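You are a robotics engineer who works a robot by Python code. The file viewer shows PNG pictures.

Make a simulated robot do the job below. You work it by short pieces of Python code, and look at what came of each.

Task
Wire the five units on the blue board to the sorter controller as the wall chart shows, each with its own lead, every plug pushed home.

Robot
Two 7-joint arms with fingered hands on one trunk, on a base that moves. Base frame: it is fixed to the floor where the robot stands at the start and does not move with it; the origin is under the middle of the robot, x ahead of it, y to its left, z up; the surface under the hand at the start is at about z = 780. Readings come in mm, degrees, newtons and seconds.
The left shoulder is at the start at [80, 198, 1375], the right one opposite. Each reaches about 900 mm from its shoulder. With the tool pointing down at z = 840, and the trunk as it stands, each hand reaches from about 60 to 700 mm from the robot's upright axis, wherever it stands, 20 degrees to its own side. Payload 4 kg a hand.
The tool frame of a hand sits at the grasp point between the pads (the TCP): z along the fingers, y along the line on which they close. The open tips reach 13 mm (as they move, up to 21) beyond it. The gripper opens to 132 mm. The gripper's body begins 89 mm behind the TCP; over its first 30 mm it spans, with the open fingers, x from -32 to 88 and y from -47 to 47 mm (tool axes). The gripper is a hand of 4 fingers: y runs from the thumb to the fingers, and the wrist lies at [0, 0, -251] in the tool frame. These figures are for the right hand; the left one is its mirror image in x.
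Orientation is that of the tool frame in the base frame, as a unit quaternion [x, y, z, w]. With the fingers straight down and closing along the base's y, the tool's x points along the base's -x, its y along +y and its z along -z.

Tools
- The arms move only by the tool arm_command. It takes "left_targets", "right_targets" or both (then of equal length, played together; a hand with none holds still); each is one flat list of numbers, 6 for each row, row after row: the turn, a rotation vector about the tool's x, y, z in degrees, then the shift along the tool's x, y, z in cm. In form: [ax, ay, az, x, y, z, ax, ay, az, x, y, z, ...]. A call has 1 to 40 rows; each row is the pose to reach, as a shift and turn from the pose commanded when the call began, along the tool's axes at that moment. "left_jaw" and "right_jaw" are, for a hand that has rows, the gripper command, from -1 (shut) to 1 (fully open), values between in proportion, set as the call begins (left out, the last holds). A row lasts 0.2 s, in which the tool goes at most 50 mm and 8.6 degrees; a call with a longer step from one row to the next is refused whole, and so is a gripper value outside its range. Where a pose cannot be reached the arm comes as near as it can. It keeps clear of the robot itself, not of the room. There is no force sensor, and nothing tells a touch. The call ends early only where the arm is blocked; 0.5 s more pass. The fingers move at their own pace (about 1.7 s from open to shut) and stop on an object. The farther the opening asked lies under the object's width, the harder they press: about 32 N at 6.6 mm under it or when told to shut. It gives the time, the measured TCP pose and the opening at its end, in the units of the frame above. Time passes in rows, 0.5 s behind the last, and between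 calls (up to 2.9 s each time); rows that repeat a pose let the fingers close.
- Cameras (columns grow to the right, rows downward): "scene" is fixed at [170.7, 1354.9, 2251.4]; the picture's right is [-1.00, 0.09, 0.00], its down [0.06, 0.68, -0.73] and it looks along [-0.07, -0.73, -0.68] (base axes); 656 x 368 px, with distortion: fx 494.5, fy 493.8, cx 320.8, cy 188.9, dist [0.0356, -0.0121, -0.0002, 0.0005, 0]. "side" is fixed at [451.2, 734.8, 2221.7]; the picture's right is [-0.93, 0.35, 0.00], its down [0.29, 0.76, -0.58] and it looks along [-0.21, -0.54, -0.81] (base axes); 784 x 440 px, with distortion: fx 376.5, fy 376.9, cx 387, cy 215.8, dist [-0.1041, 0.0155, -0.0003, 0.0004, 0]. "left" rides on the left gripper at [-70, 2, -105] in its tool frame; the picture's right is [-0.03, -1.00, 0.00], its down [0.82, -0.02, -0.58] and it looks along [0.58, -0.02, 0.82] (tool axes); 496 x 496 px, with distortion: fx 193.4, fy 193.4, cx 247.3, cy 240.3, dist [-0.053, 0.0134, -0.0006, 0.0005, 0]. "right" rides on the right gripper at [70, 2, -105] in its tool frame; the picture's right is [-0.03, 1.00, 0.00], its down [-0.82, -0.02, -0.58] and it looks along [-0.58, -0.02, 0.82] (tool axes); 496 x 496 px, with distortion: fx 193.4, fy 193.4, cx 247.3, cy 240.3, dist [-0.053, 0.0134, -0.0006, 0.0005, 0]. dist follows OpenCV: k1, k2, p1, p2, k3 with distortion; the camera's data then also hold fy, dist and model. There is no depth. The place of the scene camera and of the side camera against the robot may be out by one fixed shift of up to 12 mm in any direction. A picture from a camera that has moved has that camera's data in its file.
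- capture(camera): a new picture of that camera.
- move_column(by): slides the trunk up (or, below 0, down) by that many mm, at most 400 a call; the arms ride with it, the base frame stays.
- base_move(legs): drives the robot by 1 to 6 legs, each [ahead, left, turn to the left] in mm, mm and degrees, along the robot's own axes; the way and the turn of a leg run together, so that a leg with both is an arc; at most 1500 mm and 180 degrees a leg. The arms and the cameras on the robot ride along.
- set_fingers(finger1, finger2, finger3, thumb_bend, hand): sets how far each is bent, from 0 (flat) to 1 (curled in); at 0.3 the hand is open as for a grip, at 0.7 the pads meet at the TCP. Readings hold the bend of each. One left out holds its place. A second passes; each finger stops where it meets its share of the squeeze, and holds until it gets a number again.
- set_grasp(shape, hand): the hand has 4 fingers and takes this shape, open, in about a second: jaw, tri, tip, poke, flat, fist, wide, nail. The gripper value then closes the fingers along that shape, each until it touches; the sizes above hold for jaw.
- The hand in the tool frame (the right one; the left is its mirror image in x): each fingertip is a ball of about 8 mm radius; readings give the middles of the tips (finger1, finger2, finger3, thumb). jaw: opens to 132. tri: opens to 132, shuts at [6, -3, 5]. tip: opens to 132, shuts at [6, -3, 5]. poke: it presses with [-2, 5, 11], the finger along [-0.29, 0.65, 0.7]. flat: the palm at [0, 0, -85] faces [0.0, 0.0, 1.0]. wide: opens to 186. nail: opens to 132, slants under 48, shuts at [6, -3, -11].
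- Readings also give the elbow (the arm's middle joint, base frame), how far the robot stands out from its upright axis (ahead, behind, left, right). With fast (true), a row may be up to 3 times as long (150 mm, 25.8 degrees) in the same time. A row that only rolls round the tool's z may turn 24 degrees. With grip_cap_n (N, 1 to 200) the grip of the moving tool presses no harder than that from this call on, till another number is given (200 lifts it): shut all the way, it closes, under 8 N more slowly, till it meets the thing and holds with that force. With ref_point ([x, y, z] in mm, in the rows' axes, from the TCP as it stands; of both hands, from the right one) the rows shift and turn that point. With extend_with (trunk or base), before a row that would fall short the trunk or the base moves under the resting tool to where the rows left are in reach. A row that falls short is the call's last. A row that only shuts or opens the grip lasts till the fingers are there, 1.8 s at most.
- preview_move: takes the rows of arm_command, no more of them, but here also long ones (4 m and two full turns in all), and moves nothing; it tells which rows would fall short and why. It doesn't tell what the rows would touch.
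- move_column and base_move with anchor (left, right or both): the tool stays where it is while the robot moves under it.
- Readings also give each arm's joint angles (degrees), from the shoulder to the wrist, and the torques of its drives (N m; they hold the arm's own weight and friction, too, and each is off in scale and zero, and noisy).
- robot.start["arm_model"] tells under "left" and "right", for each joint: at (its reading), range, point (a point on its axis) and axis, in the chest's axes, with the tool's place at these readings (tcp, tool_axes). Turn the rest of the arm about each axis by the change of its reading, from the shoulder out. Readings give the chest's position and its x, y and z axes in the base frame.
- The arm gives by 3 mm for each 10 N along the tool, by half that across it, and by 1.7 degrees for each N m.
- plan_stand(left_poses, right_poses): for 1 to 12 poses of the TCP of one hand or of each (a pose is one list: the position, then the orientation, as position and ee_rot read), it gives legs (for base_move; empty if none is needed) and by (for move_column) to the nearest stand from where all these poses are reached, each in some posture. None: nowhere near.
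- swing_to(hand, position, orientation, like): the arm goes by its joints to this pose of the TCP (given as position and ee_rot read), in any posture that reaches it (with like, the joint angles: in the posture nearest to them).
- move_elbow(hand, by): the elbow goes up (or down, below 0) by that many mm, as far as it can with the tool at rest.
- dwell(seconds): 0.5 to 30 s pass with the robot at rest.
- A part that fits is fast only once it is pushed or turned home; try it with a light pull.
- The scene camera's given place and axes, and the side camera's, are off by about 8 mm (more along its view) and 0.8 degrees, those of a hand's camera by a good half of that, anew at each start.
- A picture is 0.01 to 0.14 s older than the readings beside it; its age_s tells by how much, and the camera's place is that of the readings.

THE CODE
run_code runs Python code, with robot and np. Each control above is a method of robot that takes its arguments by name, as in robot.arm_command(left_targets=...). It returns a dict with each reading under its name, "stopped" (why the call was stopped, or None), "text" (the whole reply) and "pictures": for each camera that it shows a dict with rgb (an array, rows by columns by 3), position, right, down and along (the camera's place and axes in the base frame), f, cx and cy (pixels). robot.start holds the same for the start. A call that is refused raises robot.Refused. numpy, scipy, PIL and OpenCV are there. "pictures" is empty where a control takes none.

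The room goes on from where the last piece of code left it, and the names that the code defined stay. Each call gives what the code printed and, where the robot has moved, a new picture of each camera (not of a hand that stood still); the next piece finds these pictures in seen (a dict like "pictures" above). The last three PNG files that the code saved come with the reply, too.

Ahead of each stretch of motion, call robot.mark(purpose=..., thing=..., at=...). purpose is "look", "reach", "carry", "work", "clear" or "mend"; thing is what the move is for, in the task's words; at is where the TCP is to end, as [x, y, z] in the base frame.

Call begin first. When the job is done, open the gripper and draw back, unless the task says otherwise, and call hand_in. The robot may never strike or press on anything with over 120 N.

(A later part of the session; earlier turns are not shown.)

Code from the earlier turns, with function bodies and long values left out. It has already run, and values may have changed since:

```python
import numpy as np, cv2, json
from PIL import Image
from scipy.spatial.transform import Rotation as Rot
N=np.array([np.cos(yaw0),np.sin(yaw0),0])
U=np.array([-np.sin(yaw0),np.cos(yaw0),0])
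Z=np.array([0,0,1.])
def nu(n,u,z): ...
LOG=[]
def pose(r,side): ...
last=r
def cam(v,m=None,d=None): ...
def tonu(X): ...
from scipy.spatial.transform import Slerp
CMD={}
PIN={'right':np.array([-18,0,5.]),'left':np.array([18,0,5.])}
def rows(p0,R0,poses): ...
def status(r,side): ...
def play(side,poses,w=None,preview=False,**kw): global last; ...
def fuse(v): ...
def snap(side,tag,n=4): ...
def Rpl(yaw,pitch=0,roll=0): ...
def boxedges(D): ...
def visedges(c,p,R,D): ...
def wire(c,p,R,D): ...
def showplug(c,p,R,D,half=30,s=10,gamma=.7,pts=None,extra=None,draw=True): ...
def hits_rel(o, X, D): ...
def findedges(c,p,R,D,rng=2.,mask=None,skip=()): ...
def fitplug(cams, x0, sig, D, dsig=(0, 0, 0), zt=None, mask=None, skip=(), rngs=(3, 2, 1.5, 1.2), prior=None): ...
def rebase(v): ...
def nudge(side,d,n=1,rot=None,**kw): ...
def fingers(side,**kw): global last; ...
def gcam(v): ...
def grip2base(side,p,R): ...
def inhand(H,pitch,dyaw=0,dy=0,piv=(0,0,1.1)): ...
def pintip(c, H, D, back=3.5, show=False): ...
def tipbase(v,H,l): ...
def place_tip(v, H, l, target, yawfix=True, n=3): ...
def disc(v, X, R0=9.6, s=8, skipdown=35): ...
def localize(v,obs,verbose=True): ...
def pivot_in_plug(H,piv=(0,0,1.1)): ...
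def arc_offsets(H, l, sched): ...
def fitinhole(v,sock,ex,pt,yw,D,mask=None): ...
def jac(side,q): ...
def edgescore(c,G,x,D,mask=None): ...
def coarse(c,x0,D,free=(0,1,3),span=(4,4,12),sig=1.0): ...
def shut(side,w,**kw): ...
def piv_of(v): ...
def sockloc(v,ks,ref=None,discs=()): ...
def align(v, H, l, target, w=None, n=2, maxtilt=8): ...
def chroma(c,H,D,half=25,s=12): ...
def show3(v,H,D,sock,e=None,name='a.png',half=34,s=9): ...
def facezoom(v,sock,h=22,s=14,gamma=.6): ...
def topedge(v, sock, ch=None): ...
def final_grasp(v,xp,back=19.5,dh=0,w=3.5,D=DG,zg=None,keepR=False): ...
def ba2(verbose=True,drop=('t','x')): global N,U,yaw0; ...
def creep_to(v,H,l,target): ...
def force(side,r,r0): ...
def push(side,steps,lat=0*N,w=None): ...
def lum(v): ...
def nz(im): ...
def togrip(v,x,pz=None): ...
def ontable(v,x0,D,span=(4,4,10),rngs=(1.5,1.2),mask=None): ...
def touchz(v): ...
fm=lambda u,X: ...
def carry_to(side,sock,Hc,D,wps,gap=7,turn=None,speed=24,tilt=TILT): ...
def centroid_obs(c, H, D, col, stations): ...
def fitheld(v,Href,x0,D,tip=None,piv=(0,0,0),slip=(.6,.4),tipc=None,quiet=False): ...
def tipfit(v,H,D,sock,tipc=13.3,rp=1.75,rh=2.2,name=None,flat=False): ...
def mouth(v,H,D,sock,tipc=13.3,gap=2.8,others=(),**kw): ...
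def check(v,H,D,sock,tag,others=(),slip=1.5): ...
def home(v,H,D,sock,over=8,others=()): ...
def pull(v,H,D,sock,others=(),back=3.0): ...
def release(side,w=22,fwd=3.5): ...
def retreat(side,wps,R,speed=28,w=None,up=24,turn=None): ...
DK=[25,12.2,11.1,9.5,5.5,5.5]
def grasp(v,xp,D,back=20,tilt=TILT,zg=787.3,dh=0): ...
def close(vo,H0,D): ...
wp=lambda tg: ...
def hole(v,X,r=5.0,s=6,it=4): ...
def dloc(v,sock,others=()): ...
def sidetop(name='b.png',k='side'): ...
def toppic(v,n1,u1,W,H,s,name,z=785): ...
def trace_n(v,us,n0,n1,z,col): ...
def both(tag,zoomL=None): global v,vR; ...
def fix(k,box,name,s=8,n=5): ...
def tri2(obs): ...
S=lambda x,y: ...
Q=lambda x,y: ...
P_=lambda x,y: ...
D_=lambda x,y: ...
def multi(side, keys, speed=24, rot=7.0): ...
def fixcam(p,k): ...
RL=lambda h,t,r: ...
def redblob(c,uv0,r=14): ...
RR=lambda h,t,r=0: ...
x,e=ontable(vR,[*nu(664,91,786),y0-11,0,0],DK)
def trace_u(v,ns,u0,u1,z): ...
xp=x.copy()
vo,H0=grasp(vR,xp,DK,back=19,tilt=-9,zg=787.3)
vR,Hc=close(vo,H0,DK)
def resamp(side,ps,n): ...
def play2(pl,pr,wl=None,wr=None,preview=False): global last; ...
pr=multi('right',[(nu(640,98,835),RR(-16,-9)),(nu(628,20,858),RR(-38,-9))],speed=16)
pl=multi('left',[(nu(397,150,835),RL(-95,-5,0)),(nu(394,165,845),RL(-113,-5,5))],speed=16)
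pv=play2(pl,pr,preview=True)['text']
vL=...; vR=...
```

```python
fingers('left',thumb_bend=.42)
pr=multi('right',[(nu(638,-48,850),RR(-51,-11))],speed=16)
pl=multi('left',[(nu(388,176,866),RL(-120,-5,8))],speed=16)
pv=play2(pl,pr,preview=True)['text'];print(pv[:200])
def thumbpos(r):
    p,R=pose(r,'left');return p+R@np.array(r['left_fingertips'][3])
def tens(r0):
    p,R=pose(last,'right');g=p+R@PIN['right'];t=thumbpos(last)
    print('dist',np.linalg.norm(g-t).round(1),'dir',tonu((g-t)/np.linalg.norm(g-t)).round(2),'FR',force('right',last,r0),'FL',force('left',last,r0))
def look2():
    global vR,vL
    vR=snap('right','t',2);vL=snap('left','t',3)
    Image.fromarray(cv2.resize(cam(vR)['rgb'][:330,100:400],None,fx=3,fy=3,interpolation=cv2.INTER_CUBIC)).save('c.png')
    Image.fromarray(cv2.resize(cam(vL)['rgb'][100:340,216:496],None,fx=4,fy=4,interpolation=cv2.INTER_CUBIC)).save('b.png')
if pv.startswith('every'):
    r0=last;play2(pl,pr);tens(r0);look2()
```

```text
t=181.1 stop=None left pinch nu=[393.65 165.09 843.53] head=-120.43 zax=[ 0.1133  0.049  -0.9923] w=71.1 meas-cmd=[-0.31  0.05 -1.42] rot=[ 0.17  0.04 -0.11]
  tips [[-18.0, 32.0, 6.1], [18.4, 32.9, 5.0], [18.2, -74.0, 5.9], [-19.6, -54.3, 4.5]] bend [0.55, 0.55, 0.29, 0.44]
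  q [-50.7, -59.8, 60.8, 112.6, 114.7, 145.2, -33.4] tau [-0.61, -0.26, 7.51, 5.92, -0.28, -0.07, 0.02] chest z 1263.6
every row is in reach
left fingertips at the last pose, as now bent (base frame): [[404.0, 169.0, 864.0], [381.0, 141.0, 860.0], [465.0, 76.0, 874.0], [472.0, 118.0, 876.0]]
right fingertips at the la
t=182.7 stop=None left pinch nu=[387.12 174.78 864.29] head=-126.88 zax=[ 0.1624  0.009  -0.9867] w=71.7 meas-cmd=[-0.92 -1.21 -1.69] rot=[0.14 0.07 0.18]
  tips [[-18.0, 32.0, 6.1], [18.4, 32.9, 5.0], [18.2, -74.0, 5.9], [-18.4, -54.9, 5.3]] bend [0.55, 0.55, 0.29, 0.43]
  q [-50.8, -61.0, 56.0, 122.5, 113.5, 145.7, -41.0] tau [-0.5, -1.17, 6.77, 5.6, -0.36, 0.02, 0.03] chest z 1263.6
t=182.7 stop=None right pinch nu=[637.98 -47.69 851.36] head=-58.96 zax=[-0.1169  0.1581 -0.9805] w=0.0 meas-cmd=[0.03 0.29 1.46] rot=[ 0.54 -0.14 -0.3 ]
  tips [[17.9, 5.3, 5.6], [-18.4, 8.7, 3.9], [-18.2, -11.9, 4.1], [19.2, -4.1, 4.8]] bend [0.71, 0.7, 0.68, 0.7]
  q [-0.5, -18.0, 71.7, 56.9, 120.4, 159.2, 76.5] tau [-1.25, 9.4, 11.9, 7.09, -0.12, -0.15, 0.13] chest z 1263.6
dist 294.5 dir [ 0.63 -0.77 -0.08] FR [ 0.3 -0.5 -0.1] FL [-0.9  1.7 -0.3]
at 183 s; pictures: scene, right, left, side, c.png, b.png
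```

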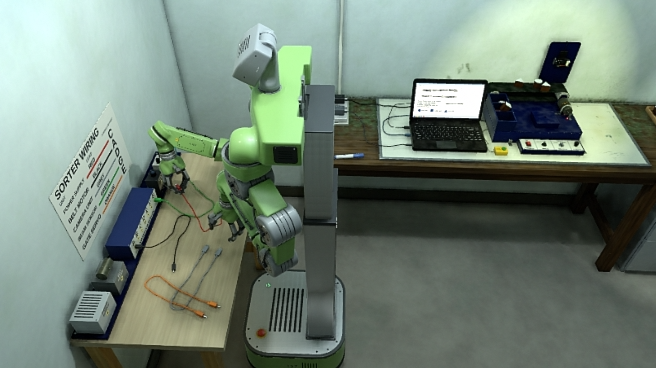

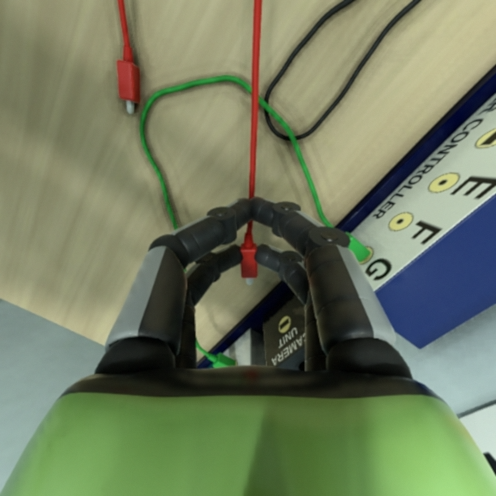

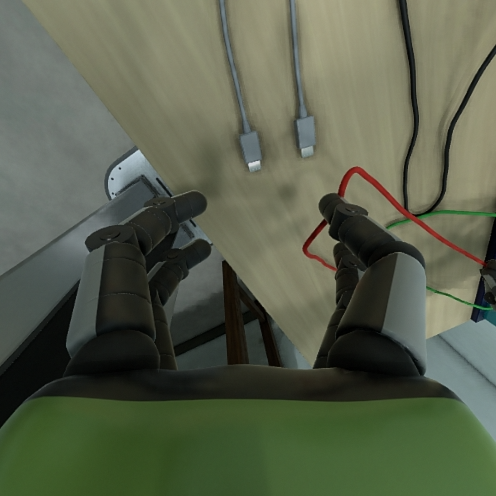

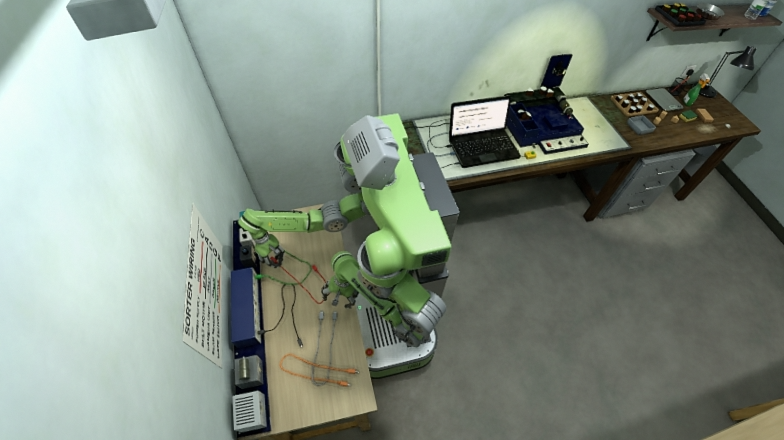

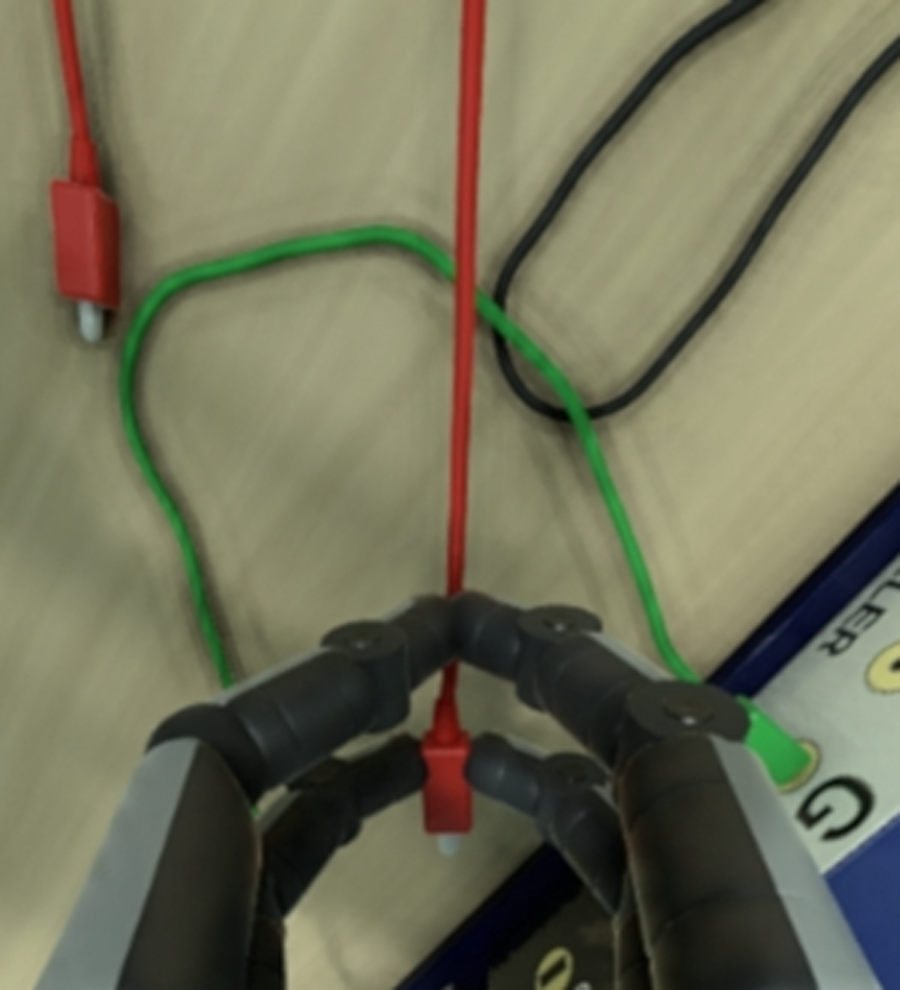

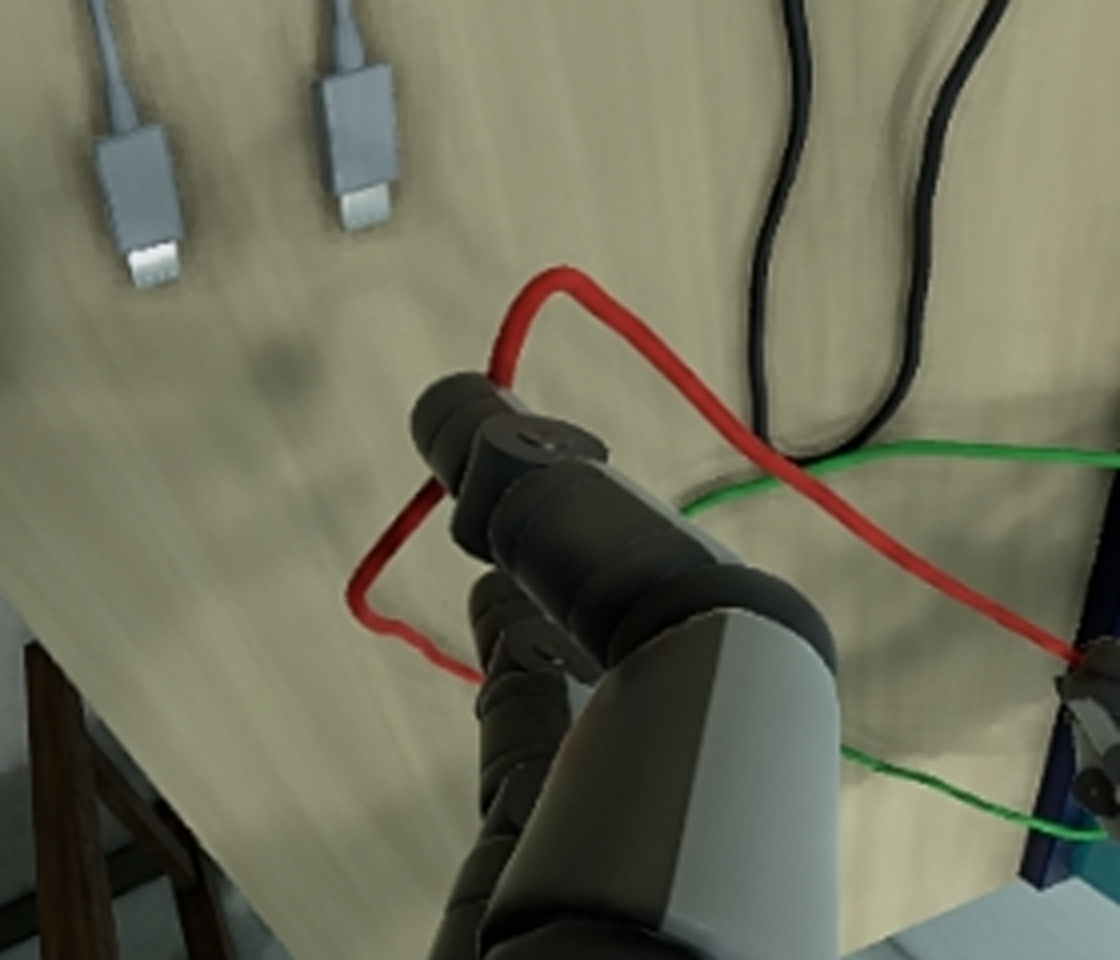

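```python
rT=last
p,R=CMD['right'];d=(N*.35-U*.93-Z*.1);d/=np.linalg.norm(d)
play('right',[(p+d*k,R) for k in (6,14,22,28)]);status(last,'left');tens(rT);look2()
```

```text
t=184.0 stop=None right pinch nu=[646.68 -73.71 846.3 ] head=-58.81 zax=[-0.1208  0.1593 -0.9798] w=0.0 meas-cmd=[-1.09  0.3  -0.74] rot=[ 0.63  0.06 -0.13]
  tips [[17.9, 5.3, 5.6], [-17.9, 10.0, 3.8], [-18.2, -11.9, 4.1], [19.2, -4.1, 4.8]] bend [0.71, 0.7, 0.68, 0.7]
  q [3.1, -15.9, 71.2, 53.4, 123.1, 155.7, 75.5] tau [-0.26, 11.61, 12.93, 7.02, -0.91, -0.85, 0.12] chest z 1265.2
t=184.0 stop=None left pinch nu=[385.34 174.83 864.82] head=-127.41 zax=[ 0.1581  0.0077 -0.9874] w=76.2 meas-cmd=[-2.53 -1.23 -1.19] rot=[ 0.14  0.32 -0.33]
  tips [[-18.0, 32.0, 6.1], [18.4, 32.9, 5.0], [18.2, -74.0, 5.9], [-18.1, -59.4, 4.9]] bend [0.55, 0.55, 0.29, 0.42]
  q [-50.8, -60.4, 55.2, 122.3, 114.1, 145.2, -40.8] tau [0.02, -2.82, 5.83, 5.31, -0.56, 0.38, 0.21] chest z 1265.2
dist 317.1 dir [ 0.61 -0.79 -0.09] FR [ 2.1 -3.   0.6] FL [-2.7  4.3  1.6]
at 186 s; pictures: scene, right, left, side, c.png, b.png
```

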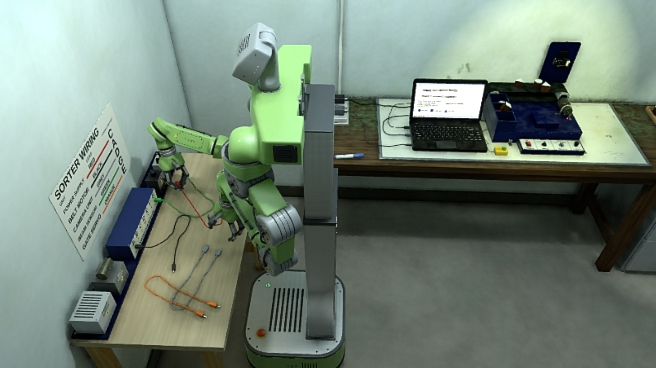

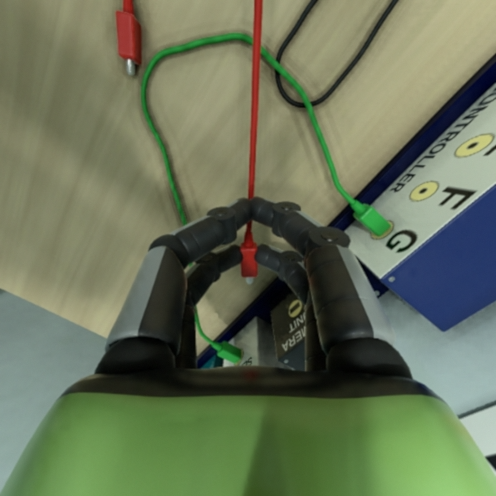

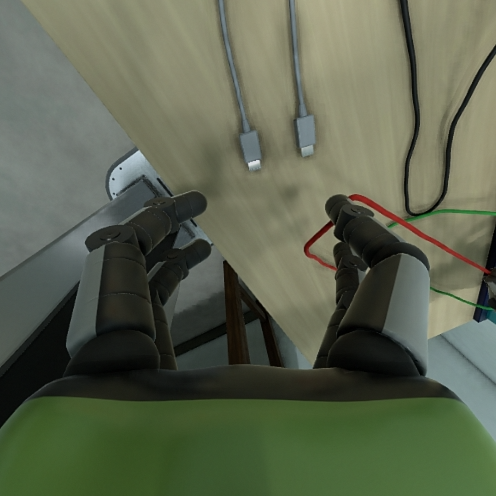

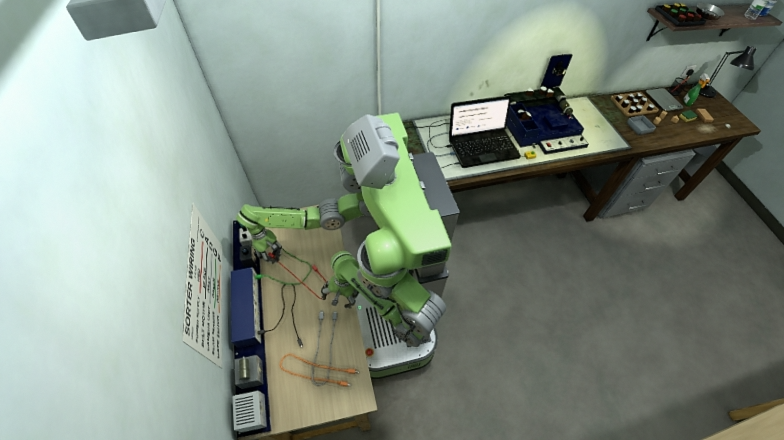

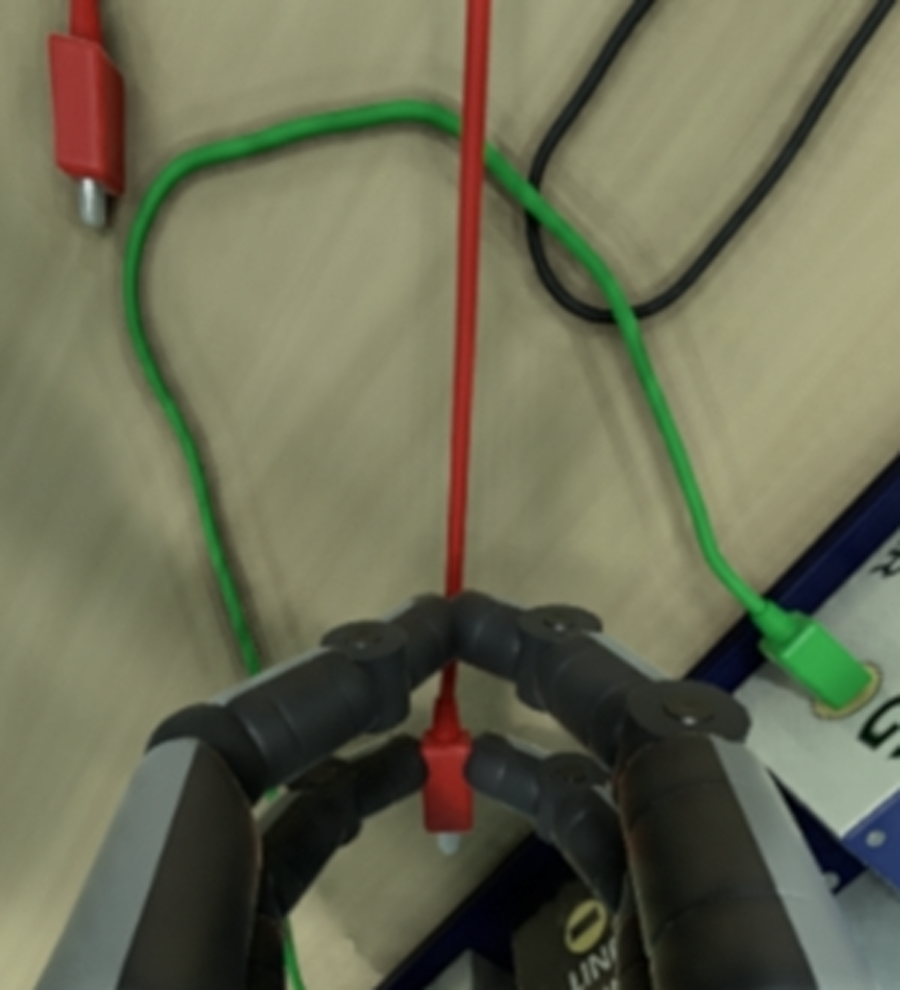

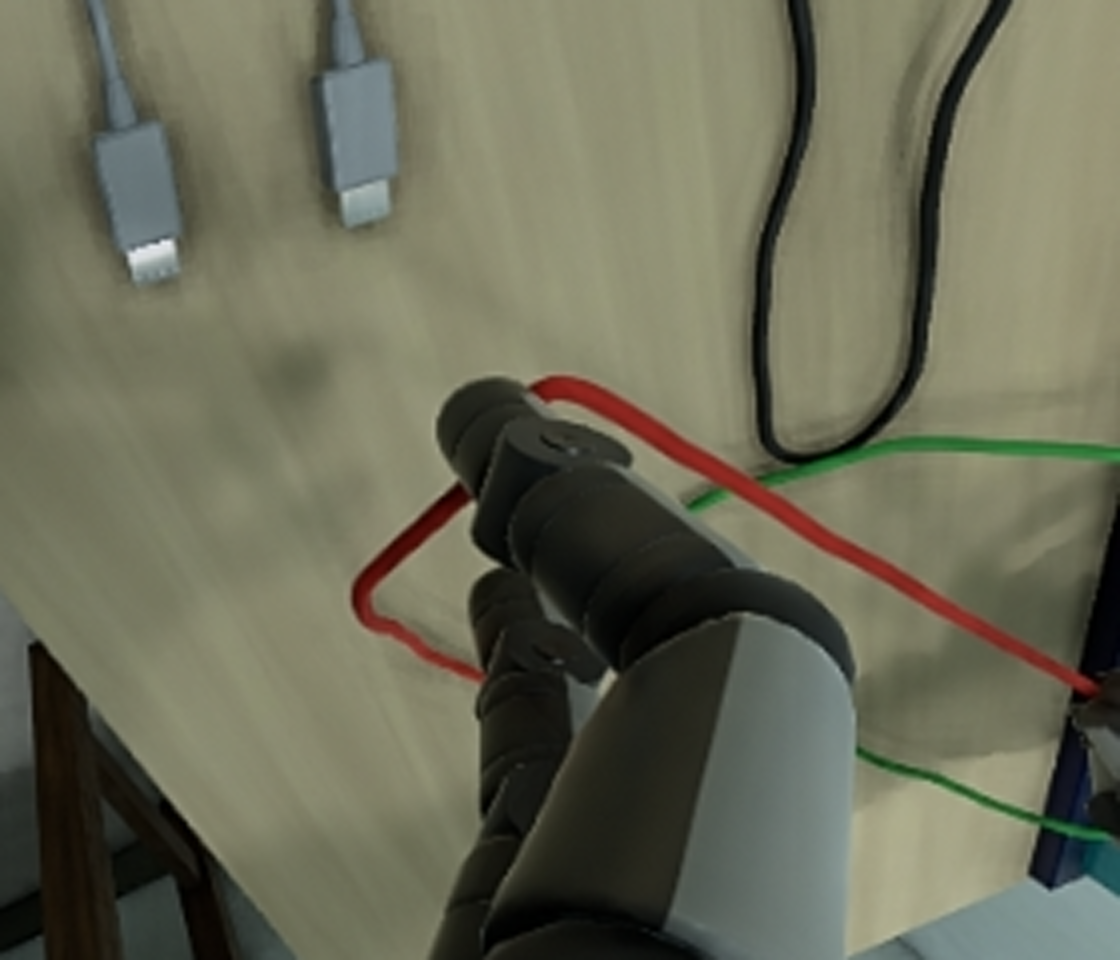

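```python
p,R=CMD['right'];d=(N*.2-U*.93-Z*.3);d/=np.linalg.norm(d)
play('right',[(p+d*k,R) for k in (4,9,14)]);status(last,'left');tens(rT);look2()
```

```text
t=190.4 stop=None right pinch nu=[649.61 -87.04 841.3 ] head=-58.81 zax=[-0.1208  0.1593 -0.9798] w=0.0 meas-cmd=[-0.97  0.02 -1.53] rot=[ 0.63  0.06 -0.13]
  tips [[17.9, 5.3, 5.6], [-17.3, 9.2, 5.0], [-18.2, -11.9, 4.1], [19.2, -4.1, 4.8]] bend [0.71, 0.7, 0.68, 0.7]
  q [4.8, -14.8, 69.9, 52.9, 123.7, 154.8, 74.4] tau [1.23, 11.84, 13.02, 7.66, -1.46, -1.7, 0.09] chest z 1265.2
t=190.4 stop=None left pinch nu=[387.65 173.52 865.58] head=-127.91 zax=[ 0.1636  0.0059 -0.9865] w=80.5 meas-cmd=[-0.12 -2.62 -0.39] rot=[ 0.12  0.01 -0.85]
  tips [[-18.0, 32.0, 6.1], [18.4, 32.9, 5.0], [18.2, -74.0, 5.9], [-17.6, -62.8, 4.1]] bend [0.55, 0.55, 0.29, 0.41]
  q [-51.2, -60.2, 55.1, 122.4, 114.2, 144.8, -40.9] tau [0.04, -3.91, 4.96, 5.09, -0.75, 0.75, 0.39] chest z 1265.2
dist 324.1 dir [ 0.59 -0.8  -0.11] FR [ 4.5 -5.9 -0.4] FL [-5.   7.7  3. ]
at 192 s; pictures: scene, right, left, side, c.png, b.png
```

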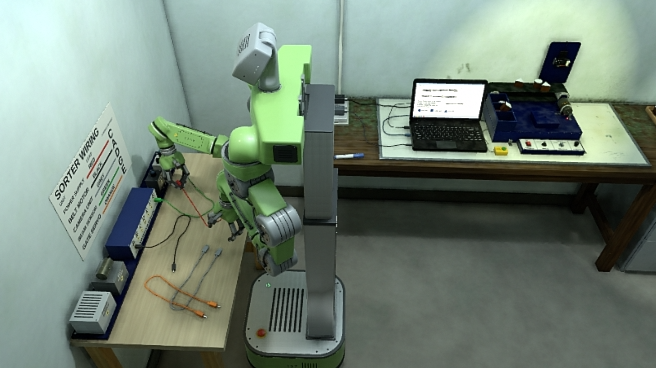

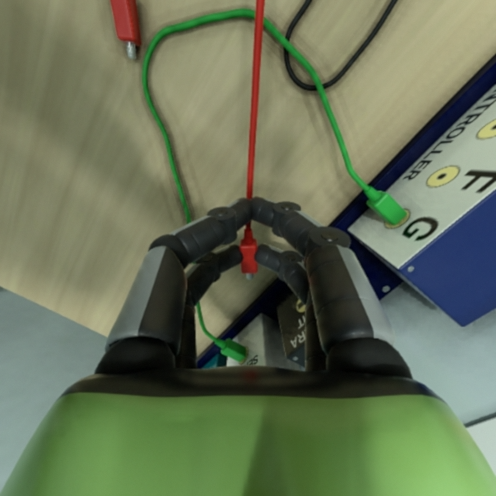

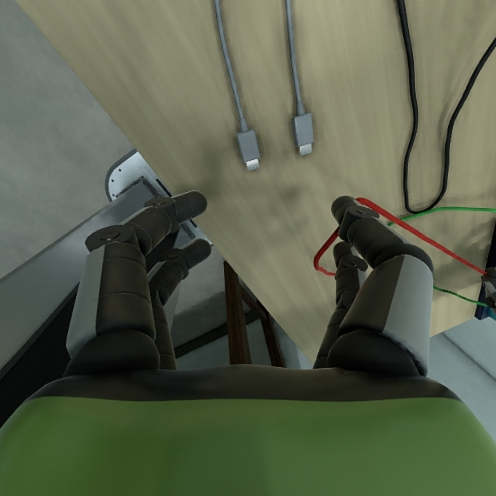

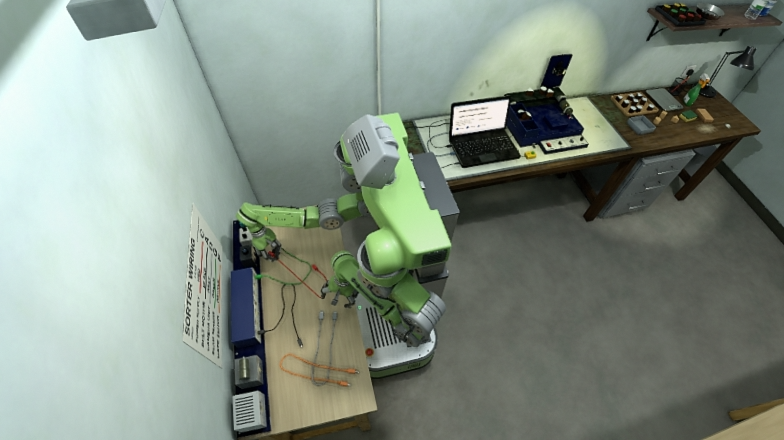

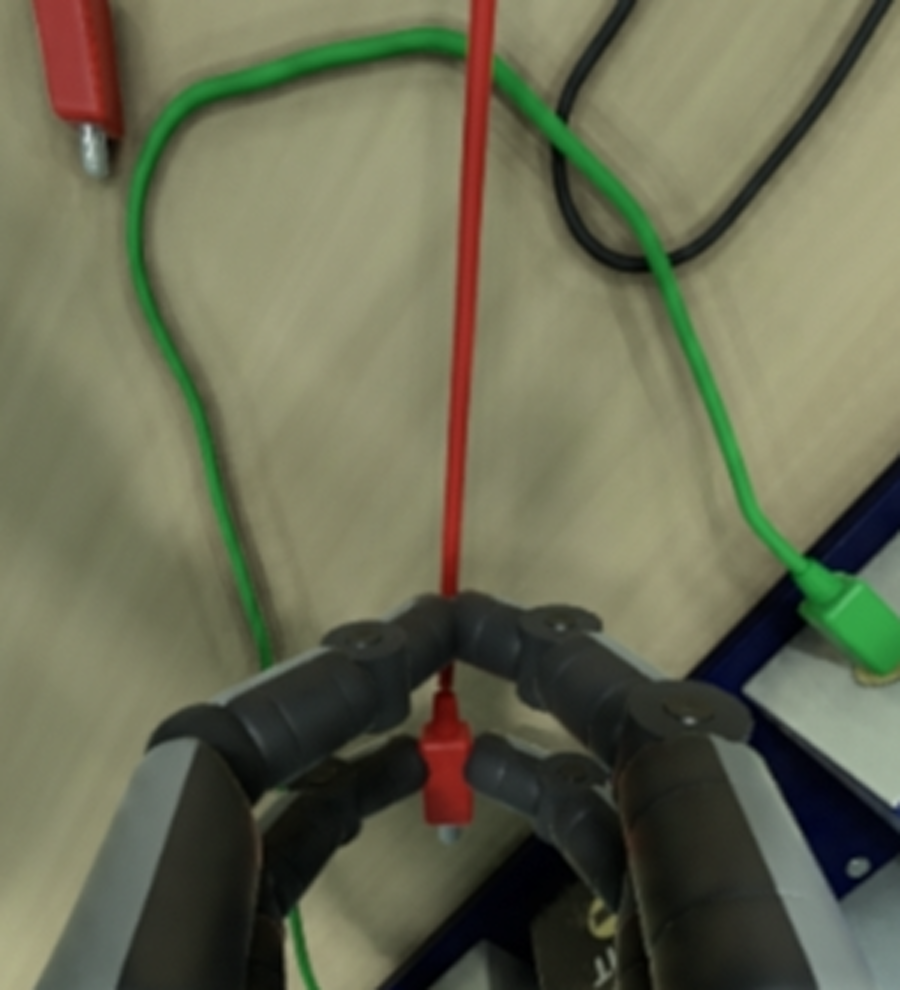

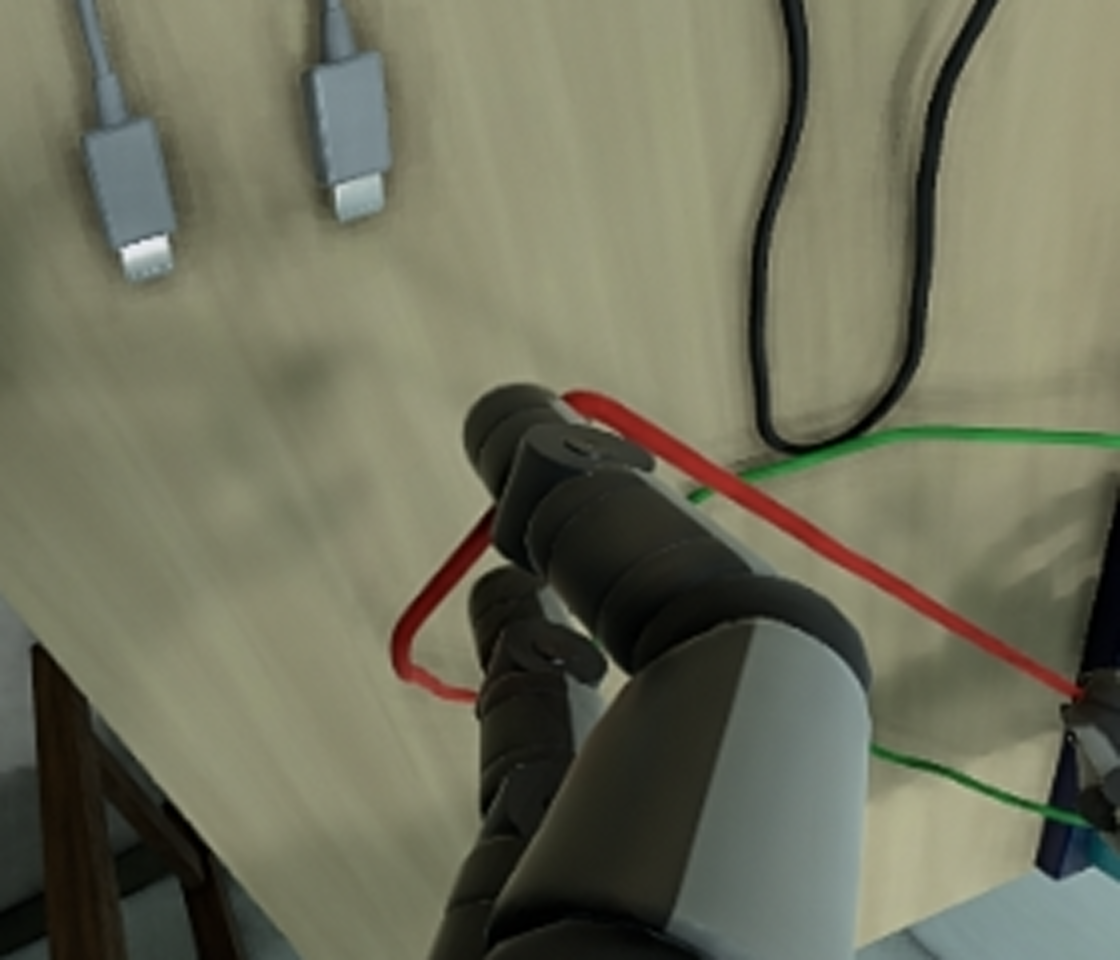

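```python
vR=snap('right','t',6)
for pit in (10,0,-10):
    H=Hc.copy();l=pivot_in_plug(Hc,(0,0,0));H[4]=pit;H[:3]=-Rpl(*H[3:])@l
    H1,e=fitheld(vR,Hc,H,DK,slip=(2,1))
Image.fromarray(showplug(gcam(vR),H1[:3],Rpl(*H1[3:]),DK,55,7,pts=e)).save('a.png')
def thumbkey(T,R,tip=(-18,-58,5)):
    return (T-R@np.array(tip,float)+R@PIN['left'],R)
T=nu(470,165,905)
for h,rl in ((-172,60),(-165,60),(-172,70),(-160,55)):
    pl=multi('left',[thumbkey(nu(462,165,895),RL(-145,-5,30)),thumbkey(T,RL(h,0,rl))],speed=20)
    pr=multi('right',[(nu(615,-85,848),RR(-62,-18)),(nu(560,-112,848),RR(-72,-25))],speed=20)
    print(h,rl,len(pl),play2(pl,pr,preview=True)['text'][:330])
```

```text
held [20.16 -1.45 -0.52 -0.38  6.11 -0.21] pivot [-19.99   1.31   2.67] was [-19.69   1.61   2.72] W 12.0 nco 4 sd [1.46 0.17 2.04 0.37 6.81 0.99]
held [20.4  -1.47 -0.91 -0.47  4.87 -0.36] pivot [-20.26   1.29   2.64] was [-19.69   1.61   2.72] W 12.0 nco 3 sd [1.45 0.17 2.   0.42 6.57 0.99]
held [ 18.54  -1.42  -7.91   0.65 -15.87  -0.33] pivot [-19.98   1.61   2.55] was [-19.69   1.61   2.72] W 12.5 nco 3 sd [1.27 0.17 1.51 1.49 4.3  0.95]
-172 60 14 left hand would fall short: row 7, 8, 9, 10, 11, 12, 13, 14 (row 7: joint 4, 5 at its end (1 is at the shoulder); short by 3.0 mm and 5.0 degrees; the last pose is in reach with the trunk moved by 100.0 mm; with extend_with the robot looks for a place from which the rows are in reach)
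left fingertips at the last pose, as now ben
-165 60 13 left hand would fall short: row 7, 8, 9, 10, 11, 12, 13 (row 7: joint 4, 5 at its end (1 is at the shoulder); short by 4.0 mm and 6.0 degrees; the last pose is in reach with the trunk moved by -350.0 mm; with extend_with the robot looks for a place from which the rows are in reach)
left fingertips at the last pose, as now bent (
-172 70 15 left hand would fall short: row 7, 8, 9, 10, 11, 12, 13, 14, 15 (row 7: joint 4, 5 at its end (1 is at the shoulder); short by 4.0 mm and 6.0 degrees; the last pose is in reach with the trunk moved by 50.0 mm; with extend_with the robot looks for a place from which the rows are in reach)
left fingertips at the last pose, as now 
-160 55 12 left hand would fall short: row 7, 8, 9, 10, 11, 12 (row 7: joint 4, 5 at its end (1 is at the shoulder); short by 4.0 mm and 6.0 degrees; the last pose is in reach with the trunk moved by -350.0 mm; with extend_with the robot looks for a place from which the rows are in reach)
left fingertips at the last pose, as now bent (base
at 200 s; pictures: scene, side, a.png
```

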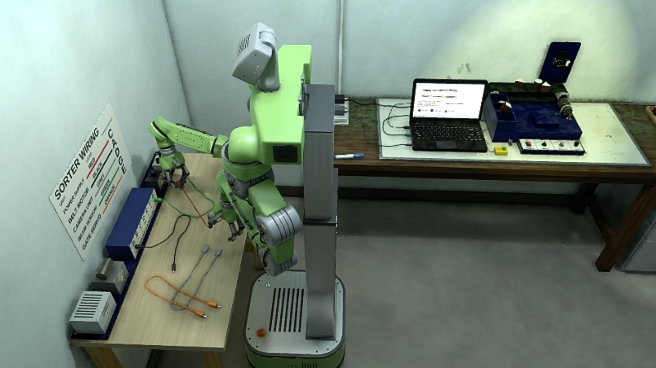

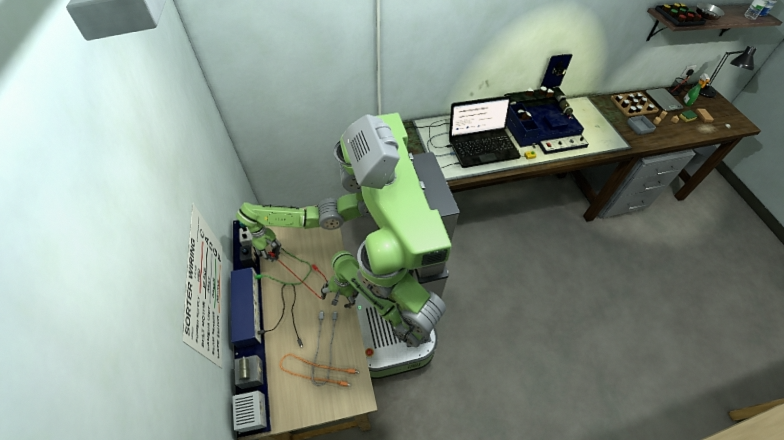

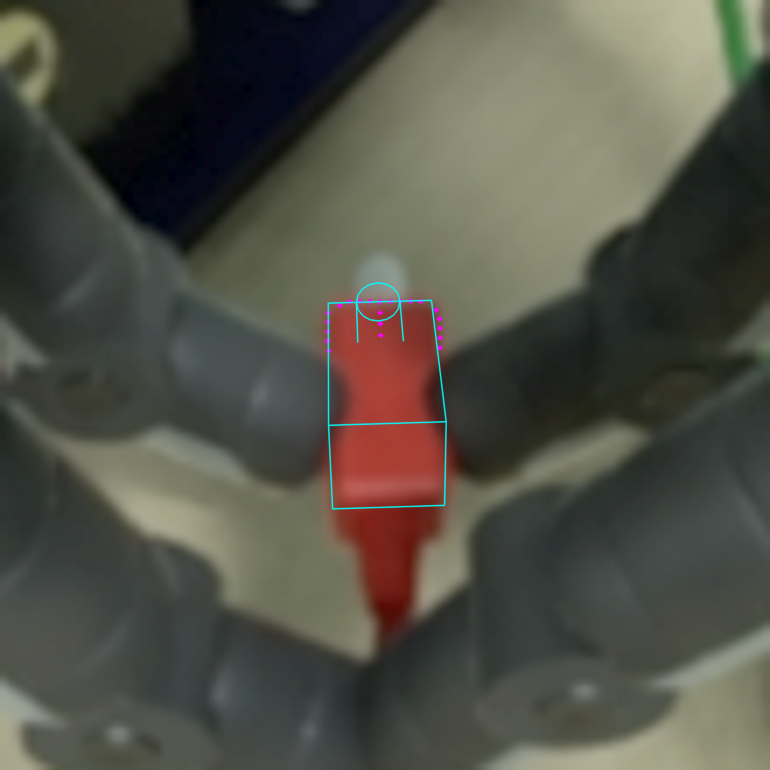

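```python
p,R=CMD['right'];d=(N*.55-U*.83);d/=np.linalg.norm(d)
play('right',[(p-d*k,R) for k in (10,22)]);tens(rT)
vR=snap('right','t',6);H=Hc.copy();H[0]-=5
H1,e=fitheld(vR,H,H,DK,slip=(3,1))
Image.fromarray(showplug(gcam(vR),H1[:3],Rpl(*H1[3:]),DK,55,7,pts=e)).save('a.png')
vL=snap('left','t',8);Image.fromarray(cv2.resize(cam(vL)['rgb'][160:290,280:410],None,fx=8,fy=8,interpolation=cv2.INTER_CUBIC)).save('b.png')
for T,h,rl in ((nu(540,165,905),-172,55),(nu(560,150,905),-180,60),(nu(500,150,905),-170,45),(nu(520,130,905),-175,55),(nu(560,130,905),-180,70)):
    pl=multi('left',[thumbkey((T+nu(460,165,890))/2,RL(-140,-5,22)),thumbkey(T,RL(h,0,rl))],speed=20)
    print(tonu(T).round(),h,rl,len(pl),play('left',pl,preview=True)['text'][:230])
```

```text
t=204.5 stop=None right pinch nu=[639.28 -69.74 843.33] head=-58.92 zax=[-0.1166  0.1535 -0.9812] w=0.0 meas-cmd=[ 0.84 -0.95  0.37] rot=[ 0.28 -0.17 -0.23]
  tips [[17.9, 5.3, 5.6], [-17.3, 9.2, 5.0], [-18.2, -11.9, 4.1], [19.8, -3.0, 4.5]] bend [0.71, 0.7, 0.68, 0.7]
  q [2.3, -18.5, 71.7, 55.1, 124.4, 153.9, 77.7] tau [-0.72, 10.18, 12.37, 6.63, 0.0, 0.14, 0.03] chest z 1268.7
dist 314.2 dir [ 0.6  -0.79 -0.1 ] FR [-1.5  0.2  1.6] FL [-0.3  0.4  1.1]
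held [15.7  -1.16  1.94  0.83 13.23 -0.19] pivot [-15.71   1.39   1.71] was [-14.77   1.62   1.82] W 12.5 nco 4 sd [0.73 0.18 0.86 0.4  2.58 0.96]
[540. 165. 905.] -172 55 13 left hand would fall short: row 8, 9, 10, 11, 12, 13 (row 8: joint 4, 5 at its end (1 is at the shoulder); short by 7.0 mm and 5.0 degrees; another posture of the arm reaches the last pose; with extend_with the robot looks for a p
[560. 150. 905.] -180 60 15 left hand would fall short: row 9, 10, 11, 12, 13, 14, 15 (row 9: joint 4, 5 at its end (1 is at the shoulder); short by 10.0 mm and 7.0 degrees; another posture of the arm reaches the last pose; with extend_with the robot looks f
[500. 150. 905.] -170 45 12 left hand would fall short: row 9, 10, 11, 12 (row 9: joint 4, 5 at its end (1 is at the shoulder); short by 7.0 mm and 7.0 degrees; another posture of the arm reaches the last pose; with extend_with the robot looks for a place fr
[520. 130. 905.] -175 55 14 left hand would fall short: row 9, 10, 11, 12, 13, 14 (row 9: joint 4, 5 at its end (1 is at the shoulder); short by 10.0 mm and 9.0 degrees; another posture of the arm reaches the last pose; with extend_with the robot looks for a
[560. 130. 905.] -180 70 16 left hand would fall short: row 8, 9, 10, 11, 12, 13, 14, 15, 16 (row 8: joint 4, 5 at its end (1 is at the shoulder); short by 5.0 mm and 4.0 degrees; another posture of the arm reaches the last pose; with extend_with the robot l
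at 211 s; pictures: scene, right, left, side, a.png, b.png
```

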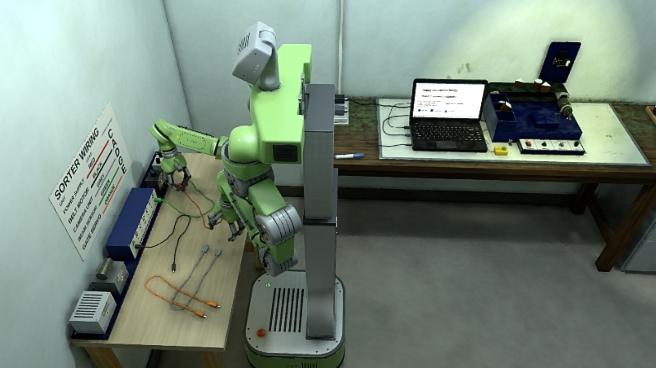

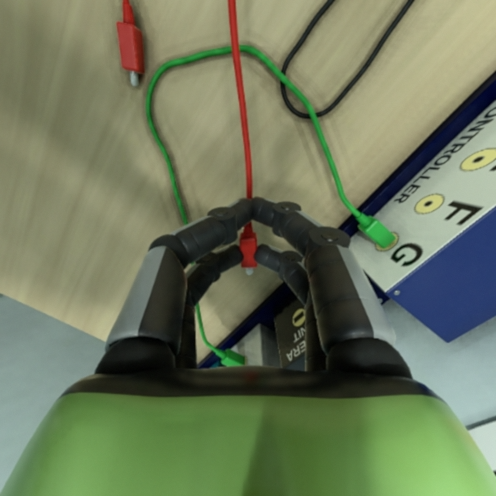

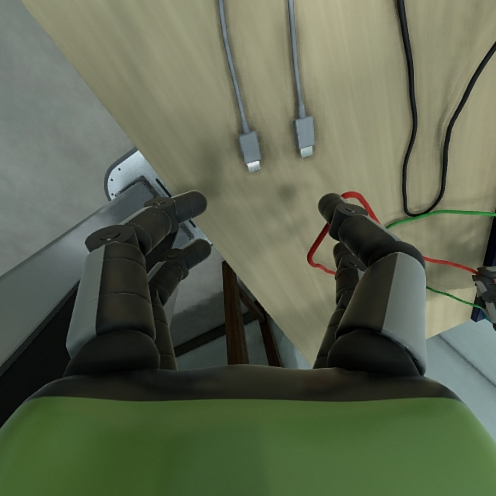

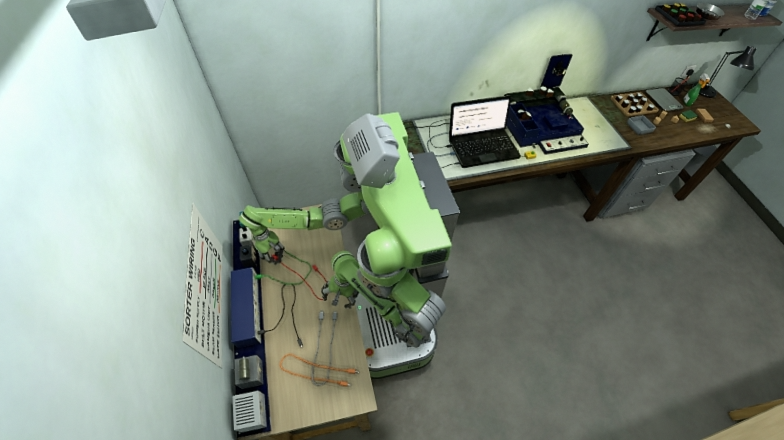

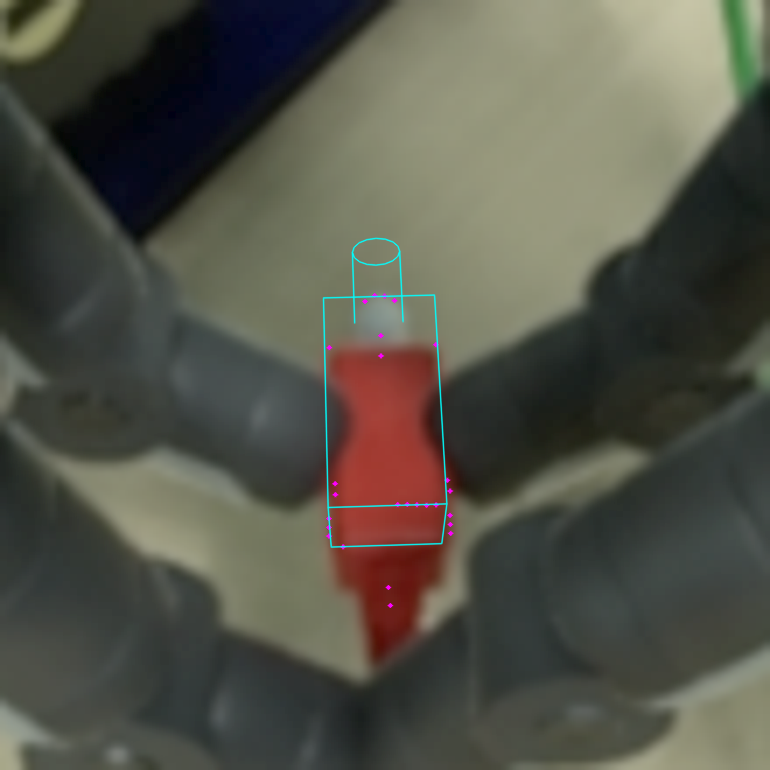

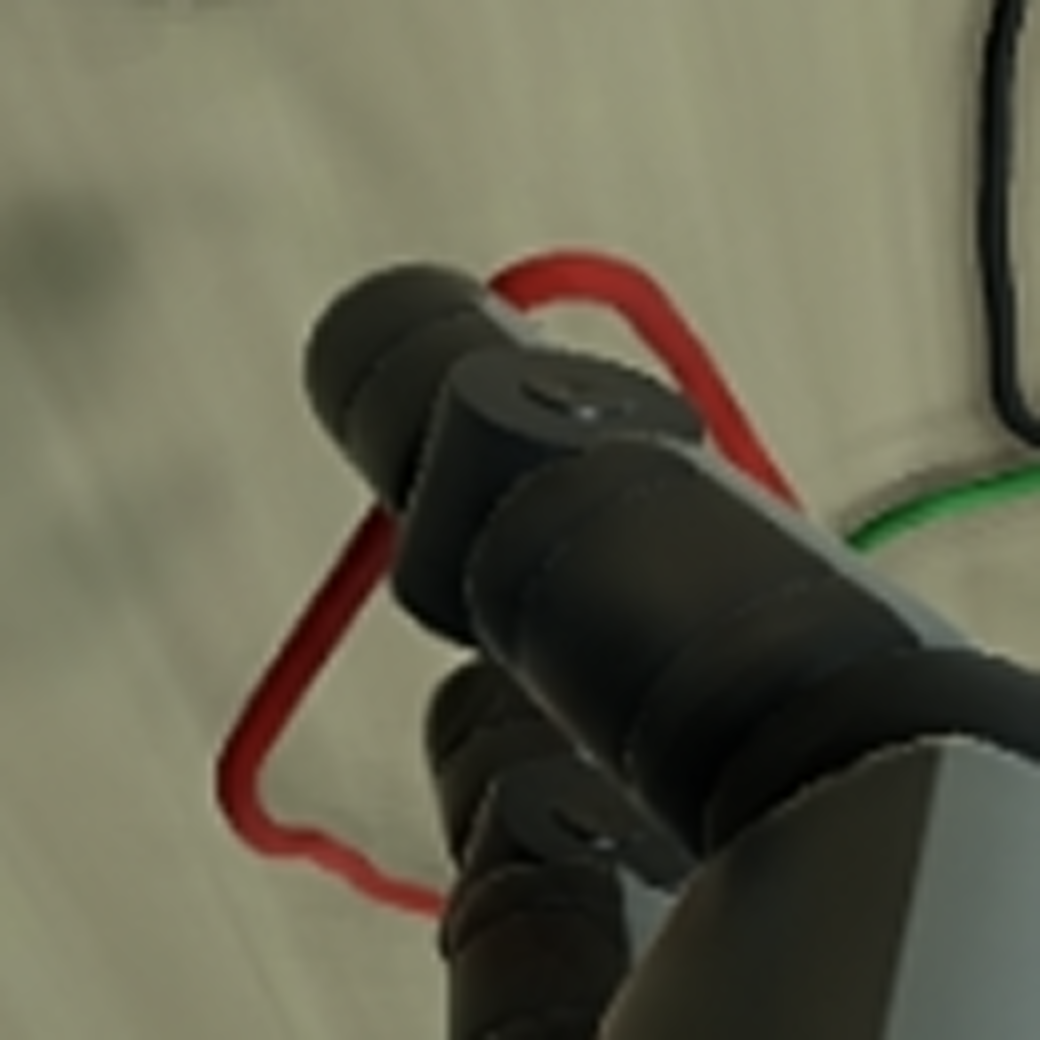

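```python
print(tonu(thumbpos(last)).round())
T0=thumbpos(last)
def lpath(T,h,rl,tl=0):
    ks=[]
    for f_ in (.25,.5,.75,1):
        ks.append(thumbkey(T0+(T-T0)*min(1,f_*1.4),RL(-120+(h+120)*f_,-5+(tl+5)*f_,8+(rl-8)*f_**1.5),tip=(-18,-55,5)))
    return multi('left',ks,speed=22,rot=7.5)
for T,h,rl in ((nu(520,170,880),15,-45),(nu(540,160,870),10,-45),(nu(560,160,870),0,-50),(nu(520,150,870),10,-35),(nu(580,160,870),-5,-55)):
    pl=lpath(T,h,rl)
    print(tonu(T).round(),h,rl,len(pl),play('left',pl,preview=True)['text'][:260])
print(robot.start['arm_model']['left'].keys() if isinstance(robot.start['arm_model']['left'],dict) else robot.start['arm_model']['left'])
```

```text
[451. 179. 876.]
[520. 170. 880.] 15 -45 25 left hand would fall short: row 23, 24, 25 (row 23: joint 5 at its end (1 is at the shoulder); short by 3.0 mm and 3.0 degrees; another posture of the arm reaches the last pose; with extend_with the robot looks for a place from which the rows are in reach)
lef
[540. 160. 870.] 10 -45 24 left hand would fall short: row 22, 23, 24 (row 22: joint 5 at its end (1 is at the shoulder); short by 3.0 mm and 3.0 degrees; another posture of the arm reaches the last pose; with extend_with the robot looks for a place from which the rows are in reach)
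lef
[560. 160. 870.] 0 -50 23 left hand would fall short: row 21, 22, 23 (row 21: joint 5 at its end (1 is at the shoulder); short by 4.0 mm and 4.0 degrees; another posture of the arm reaches the last pose; with extend_with the robot looks for a place from which the rows are in reach)
lef
[520. 150. 870.] 10 -35 24 every row is in reach
left fingertips at the last pose, as now bent (base frame): [[537.0, 6.0, 919.0], [573.0, 6.0, 919.0], [570.0, 94.0, 857.0], [533.0, 76.0, 870.0]]
[580. 160. 870.] -5 -55 23 left hand would fall short: row 21, 22, 23 (row 21: joint 5, 6 at its end (1 is at the shoulder); short by 4.0 mm and 5.0 degrees; another posture of the arm reaches the last pose; with extend_with the robot looks for a place from which the rows are in reach)

dict_keys(['at', 'range', 'point', 'axis', 'slides', 'tcp', 'tool_axes'])
at 216 s; pictures: scene, side
```

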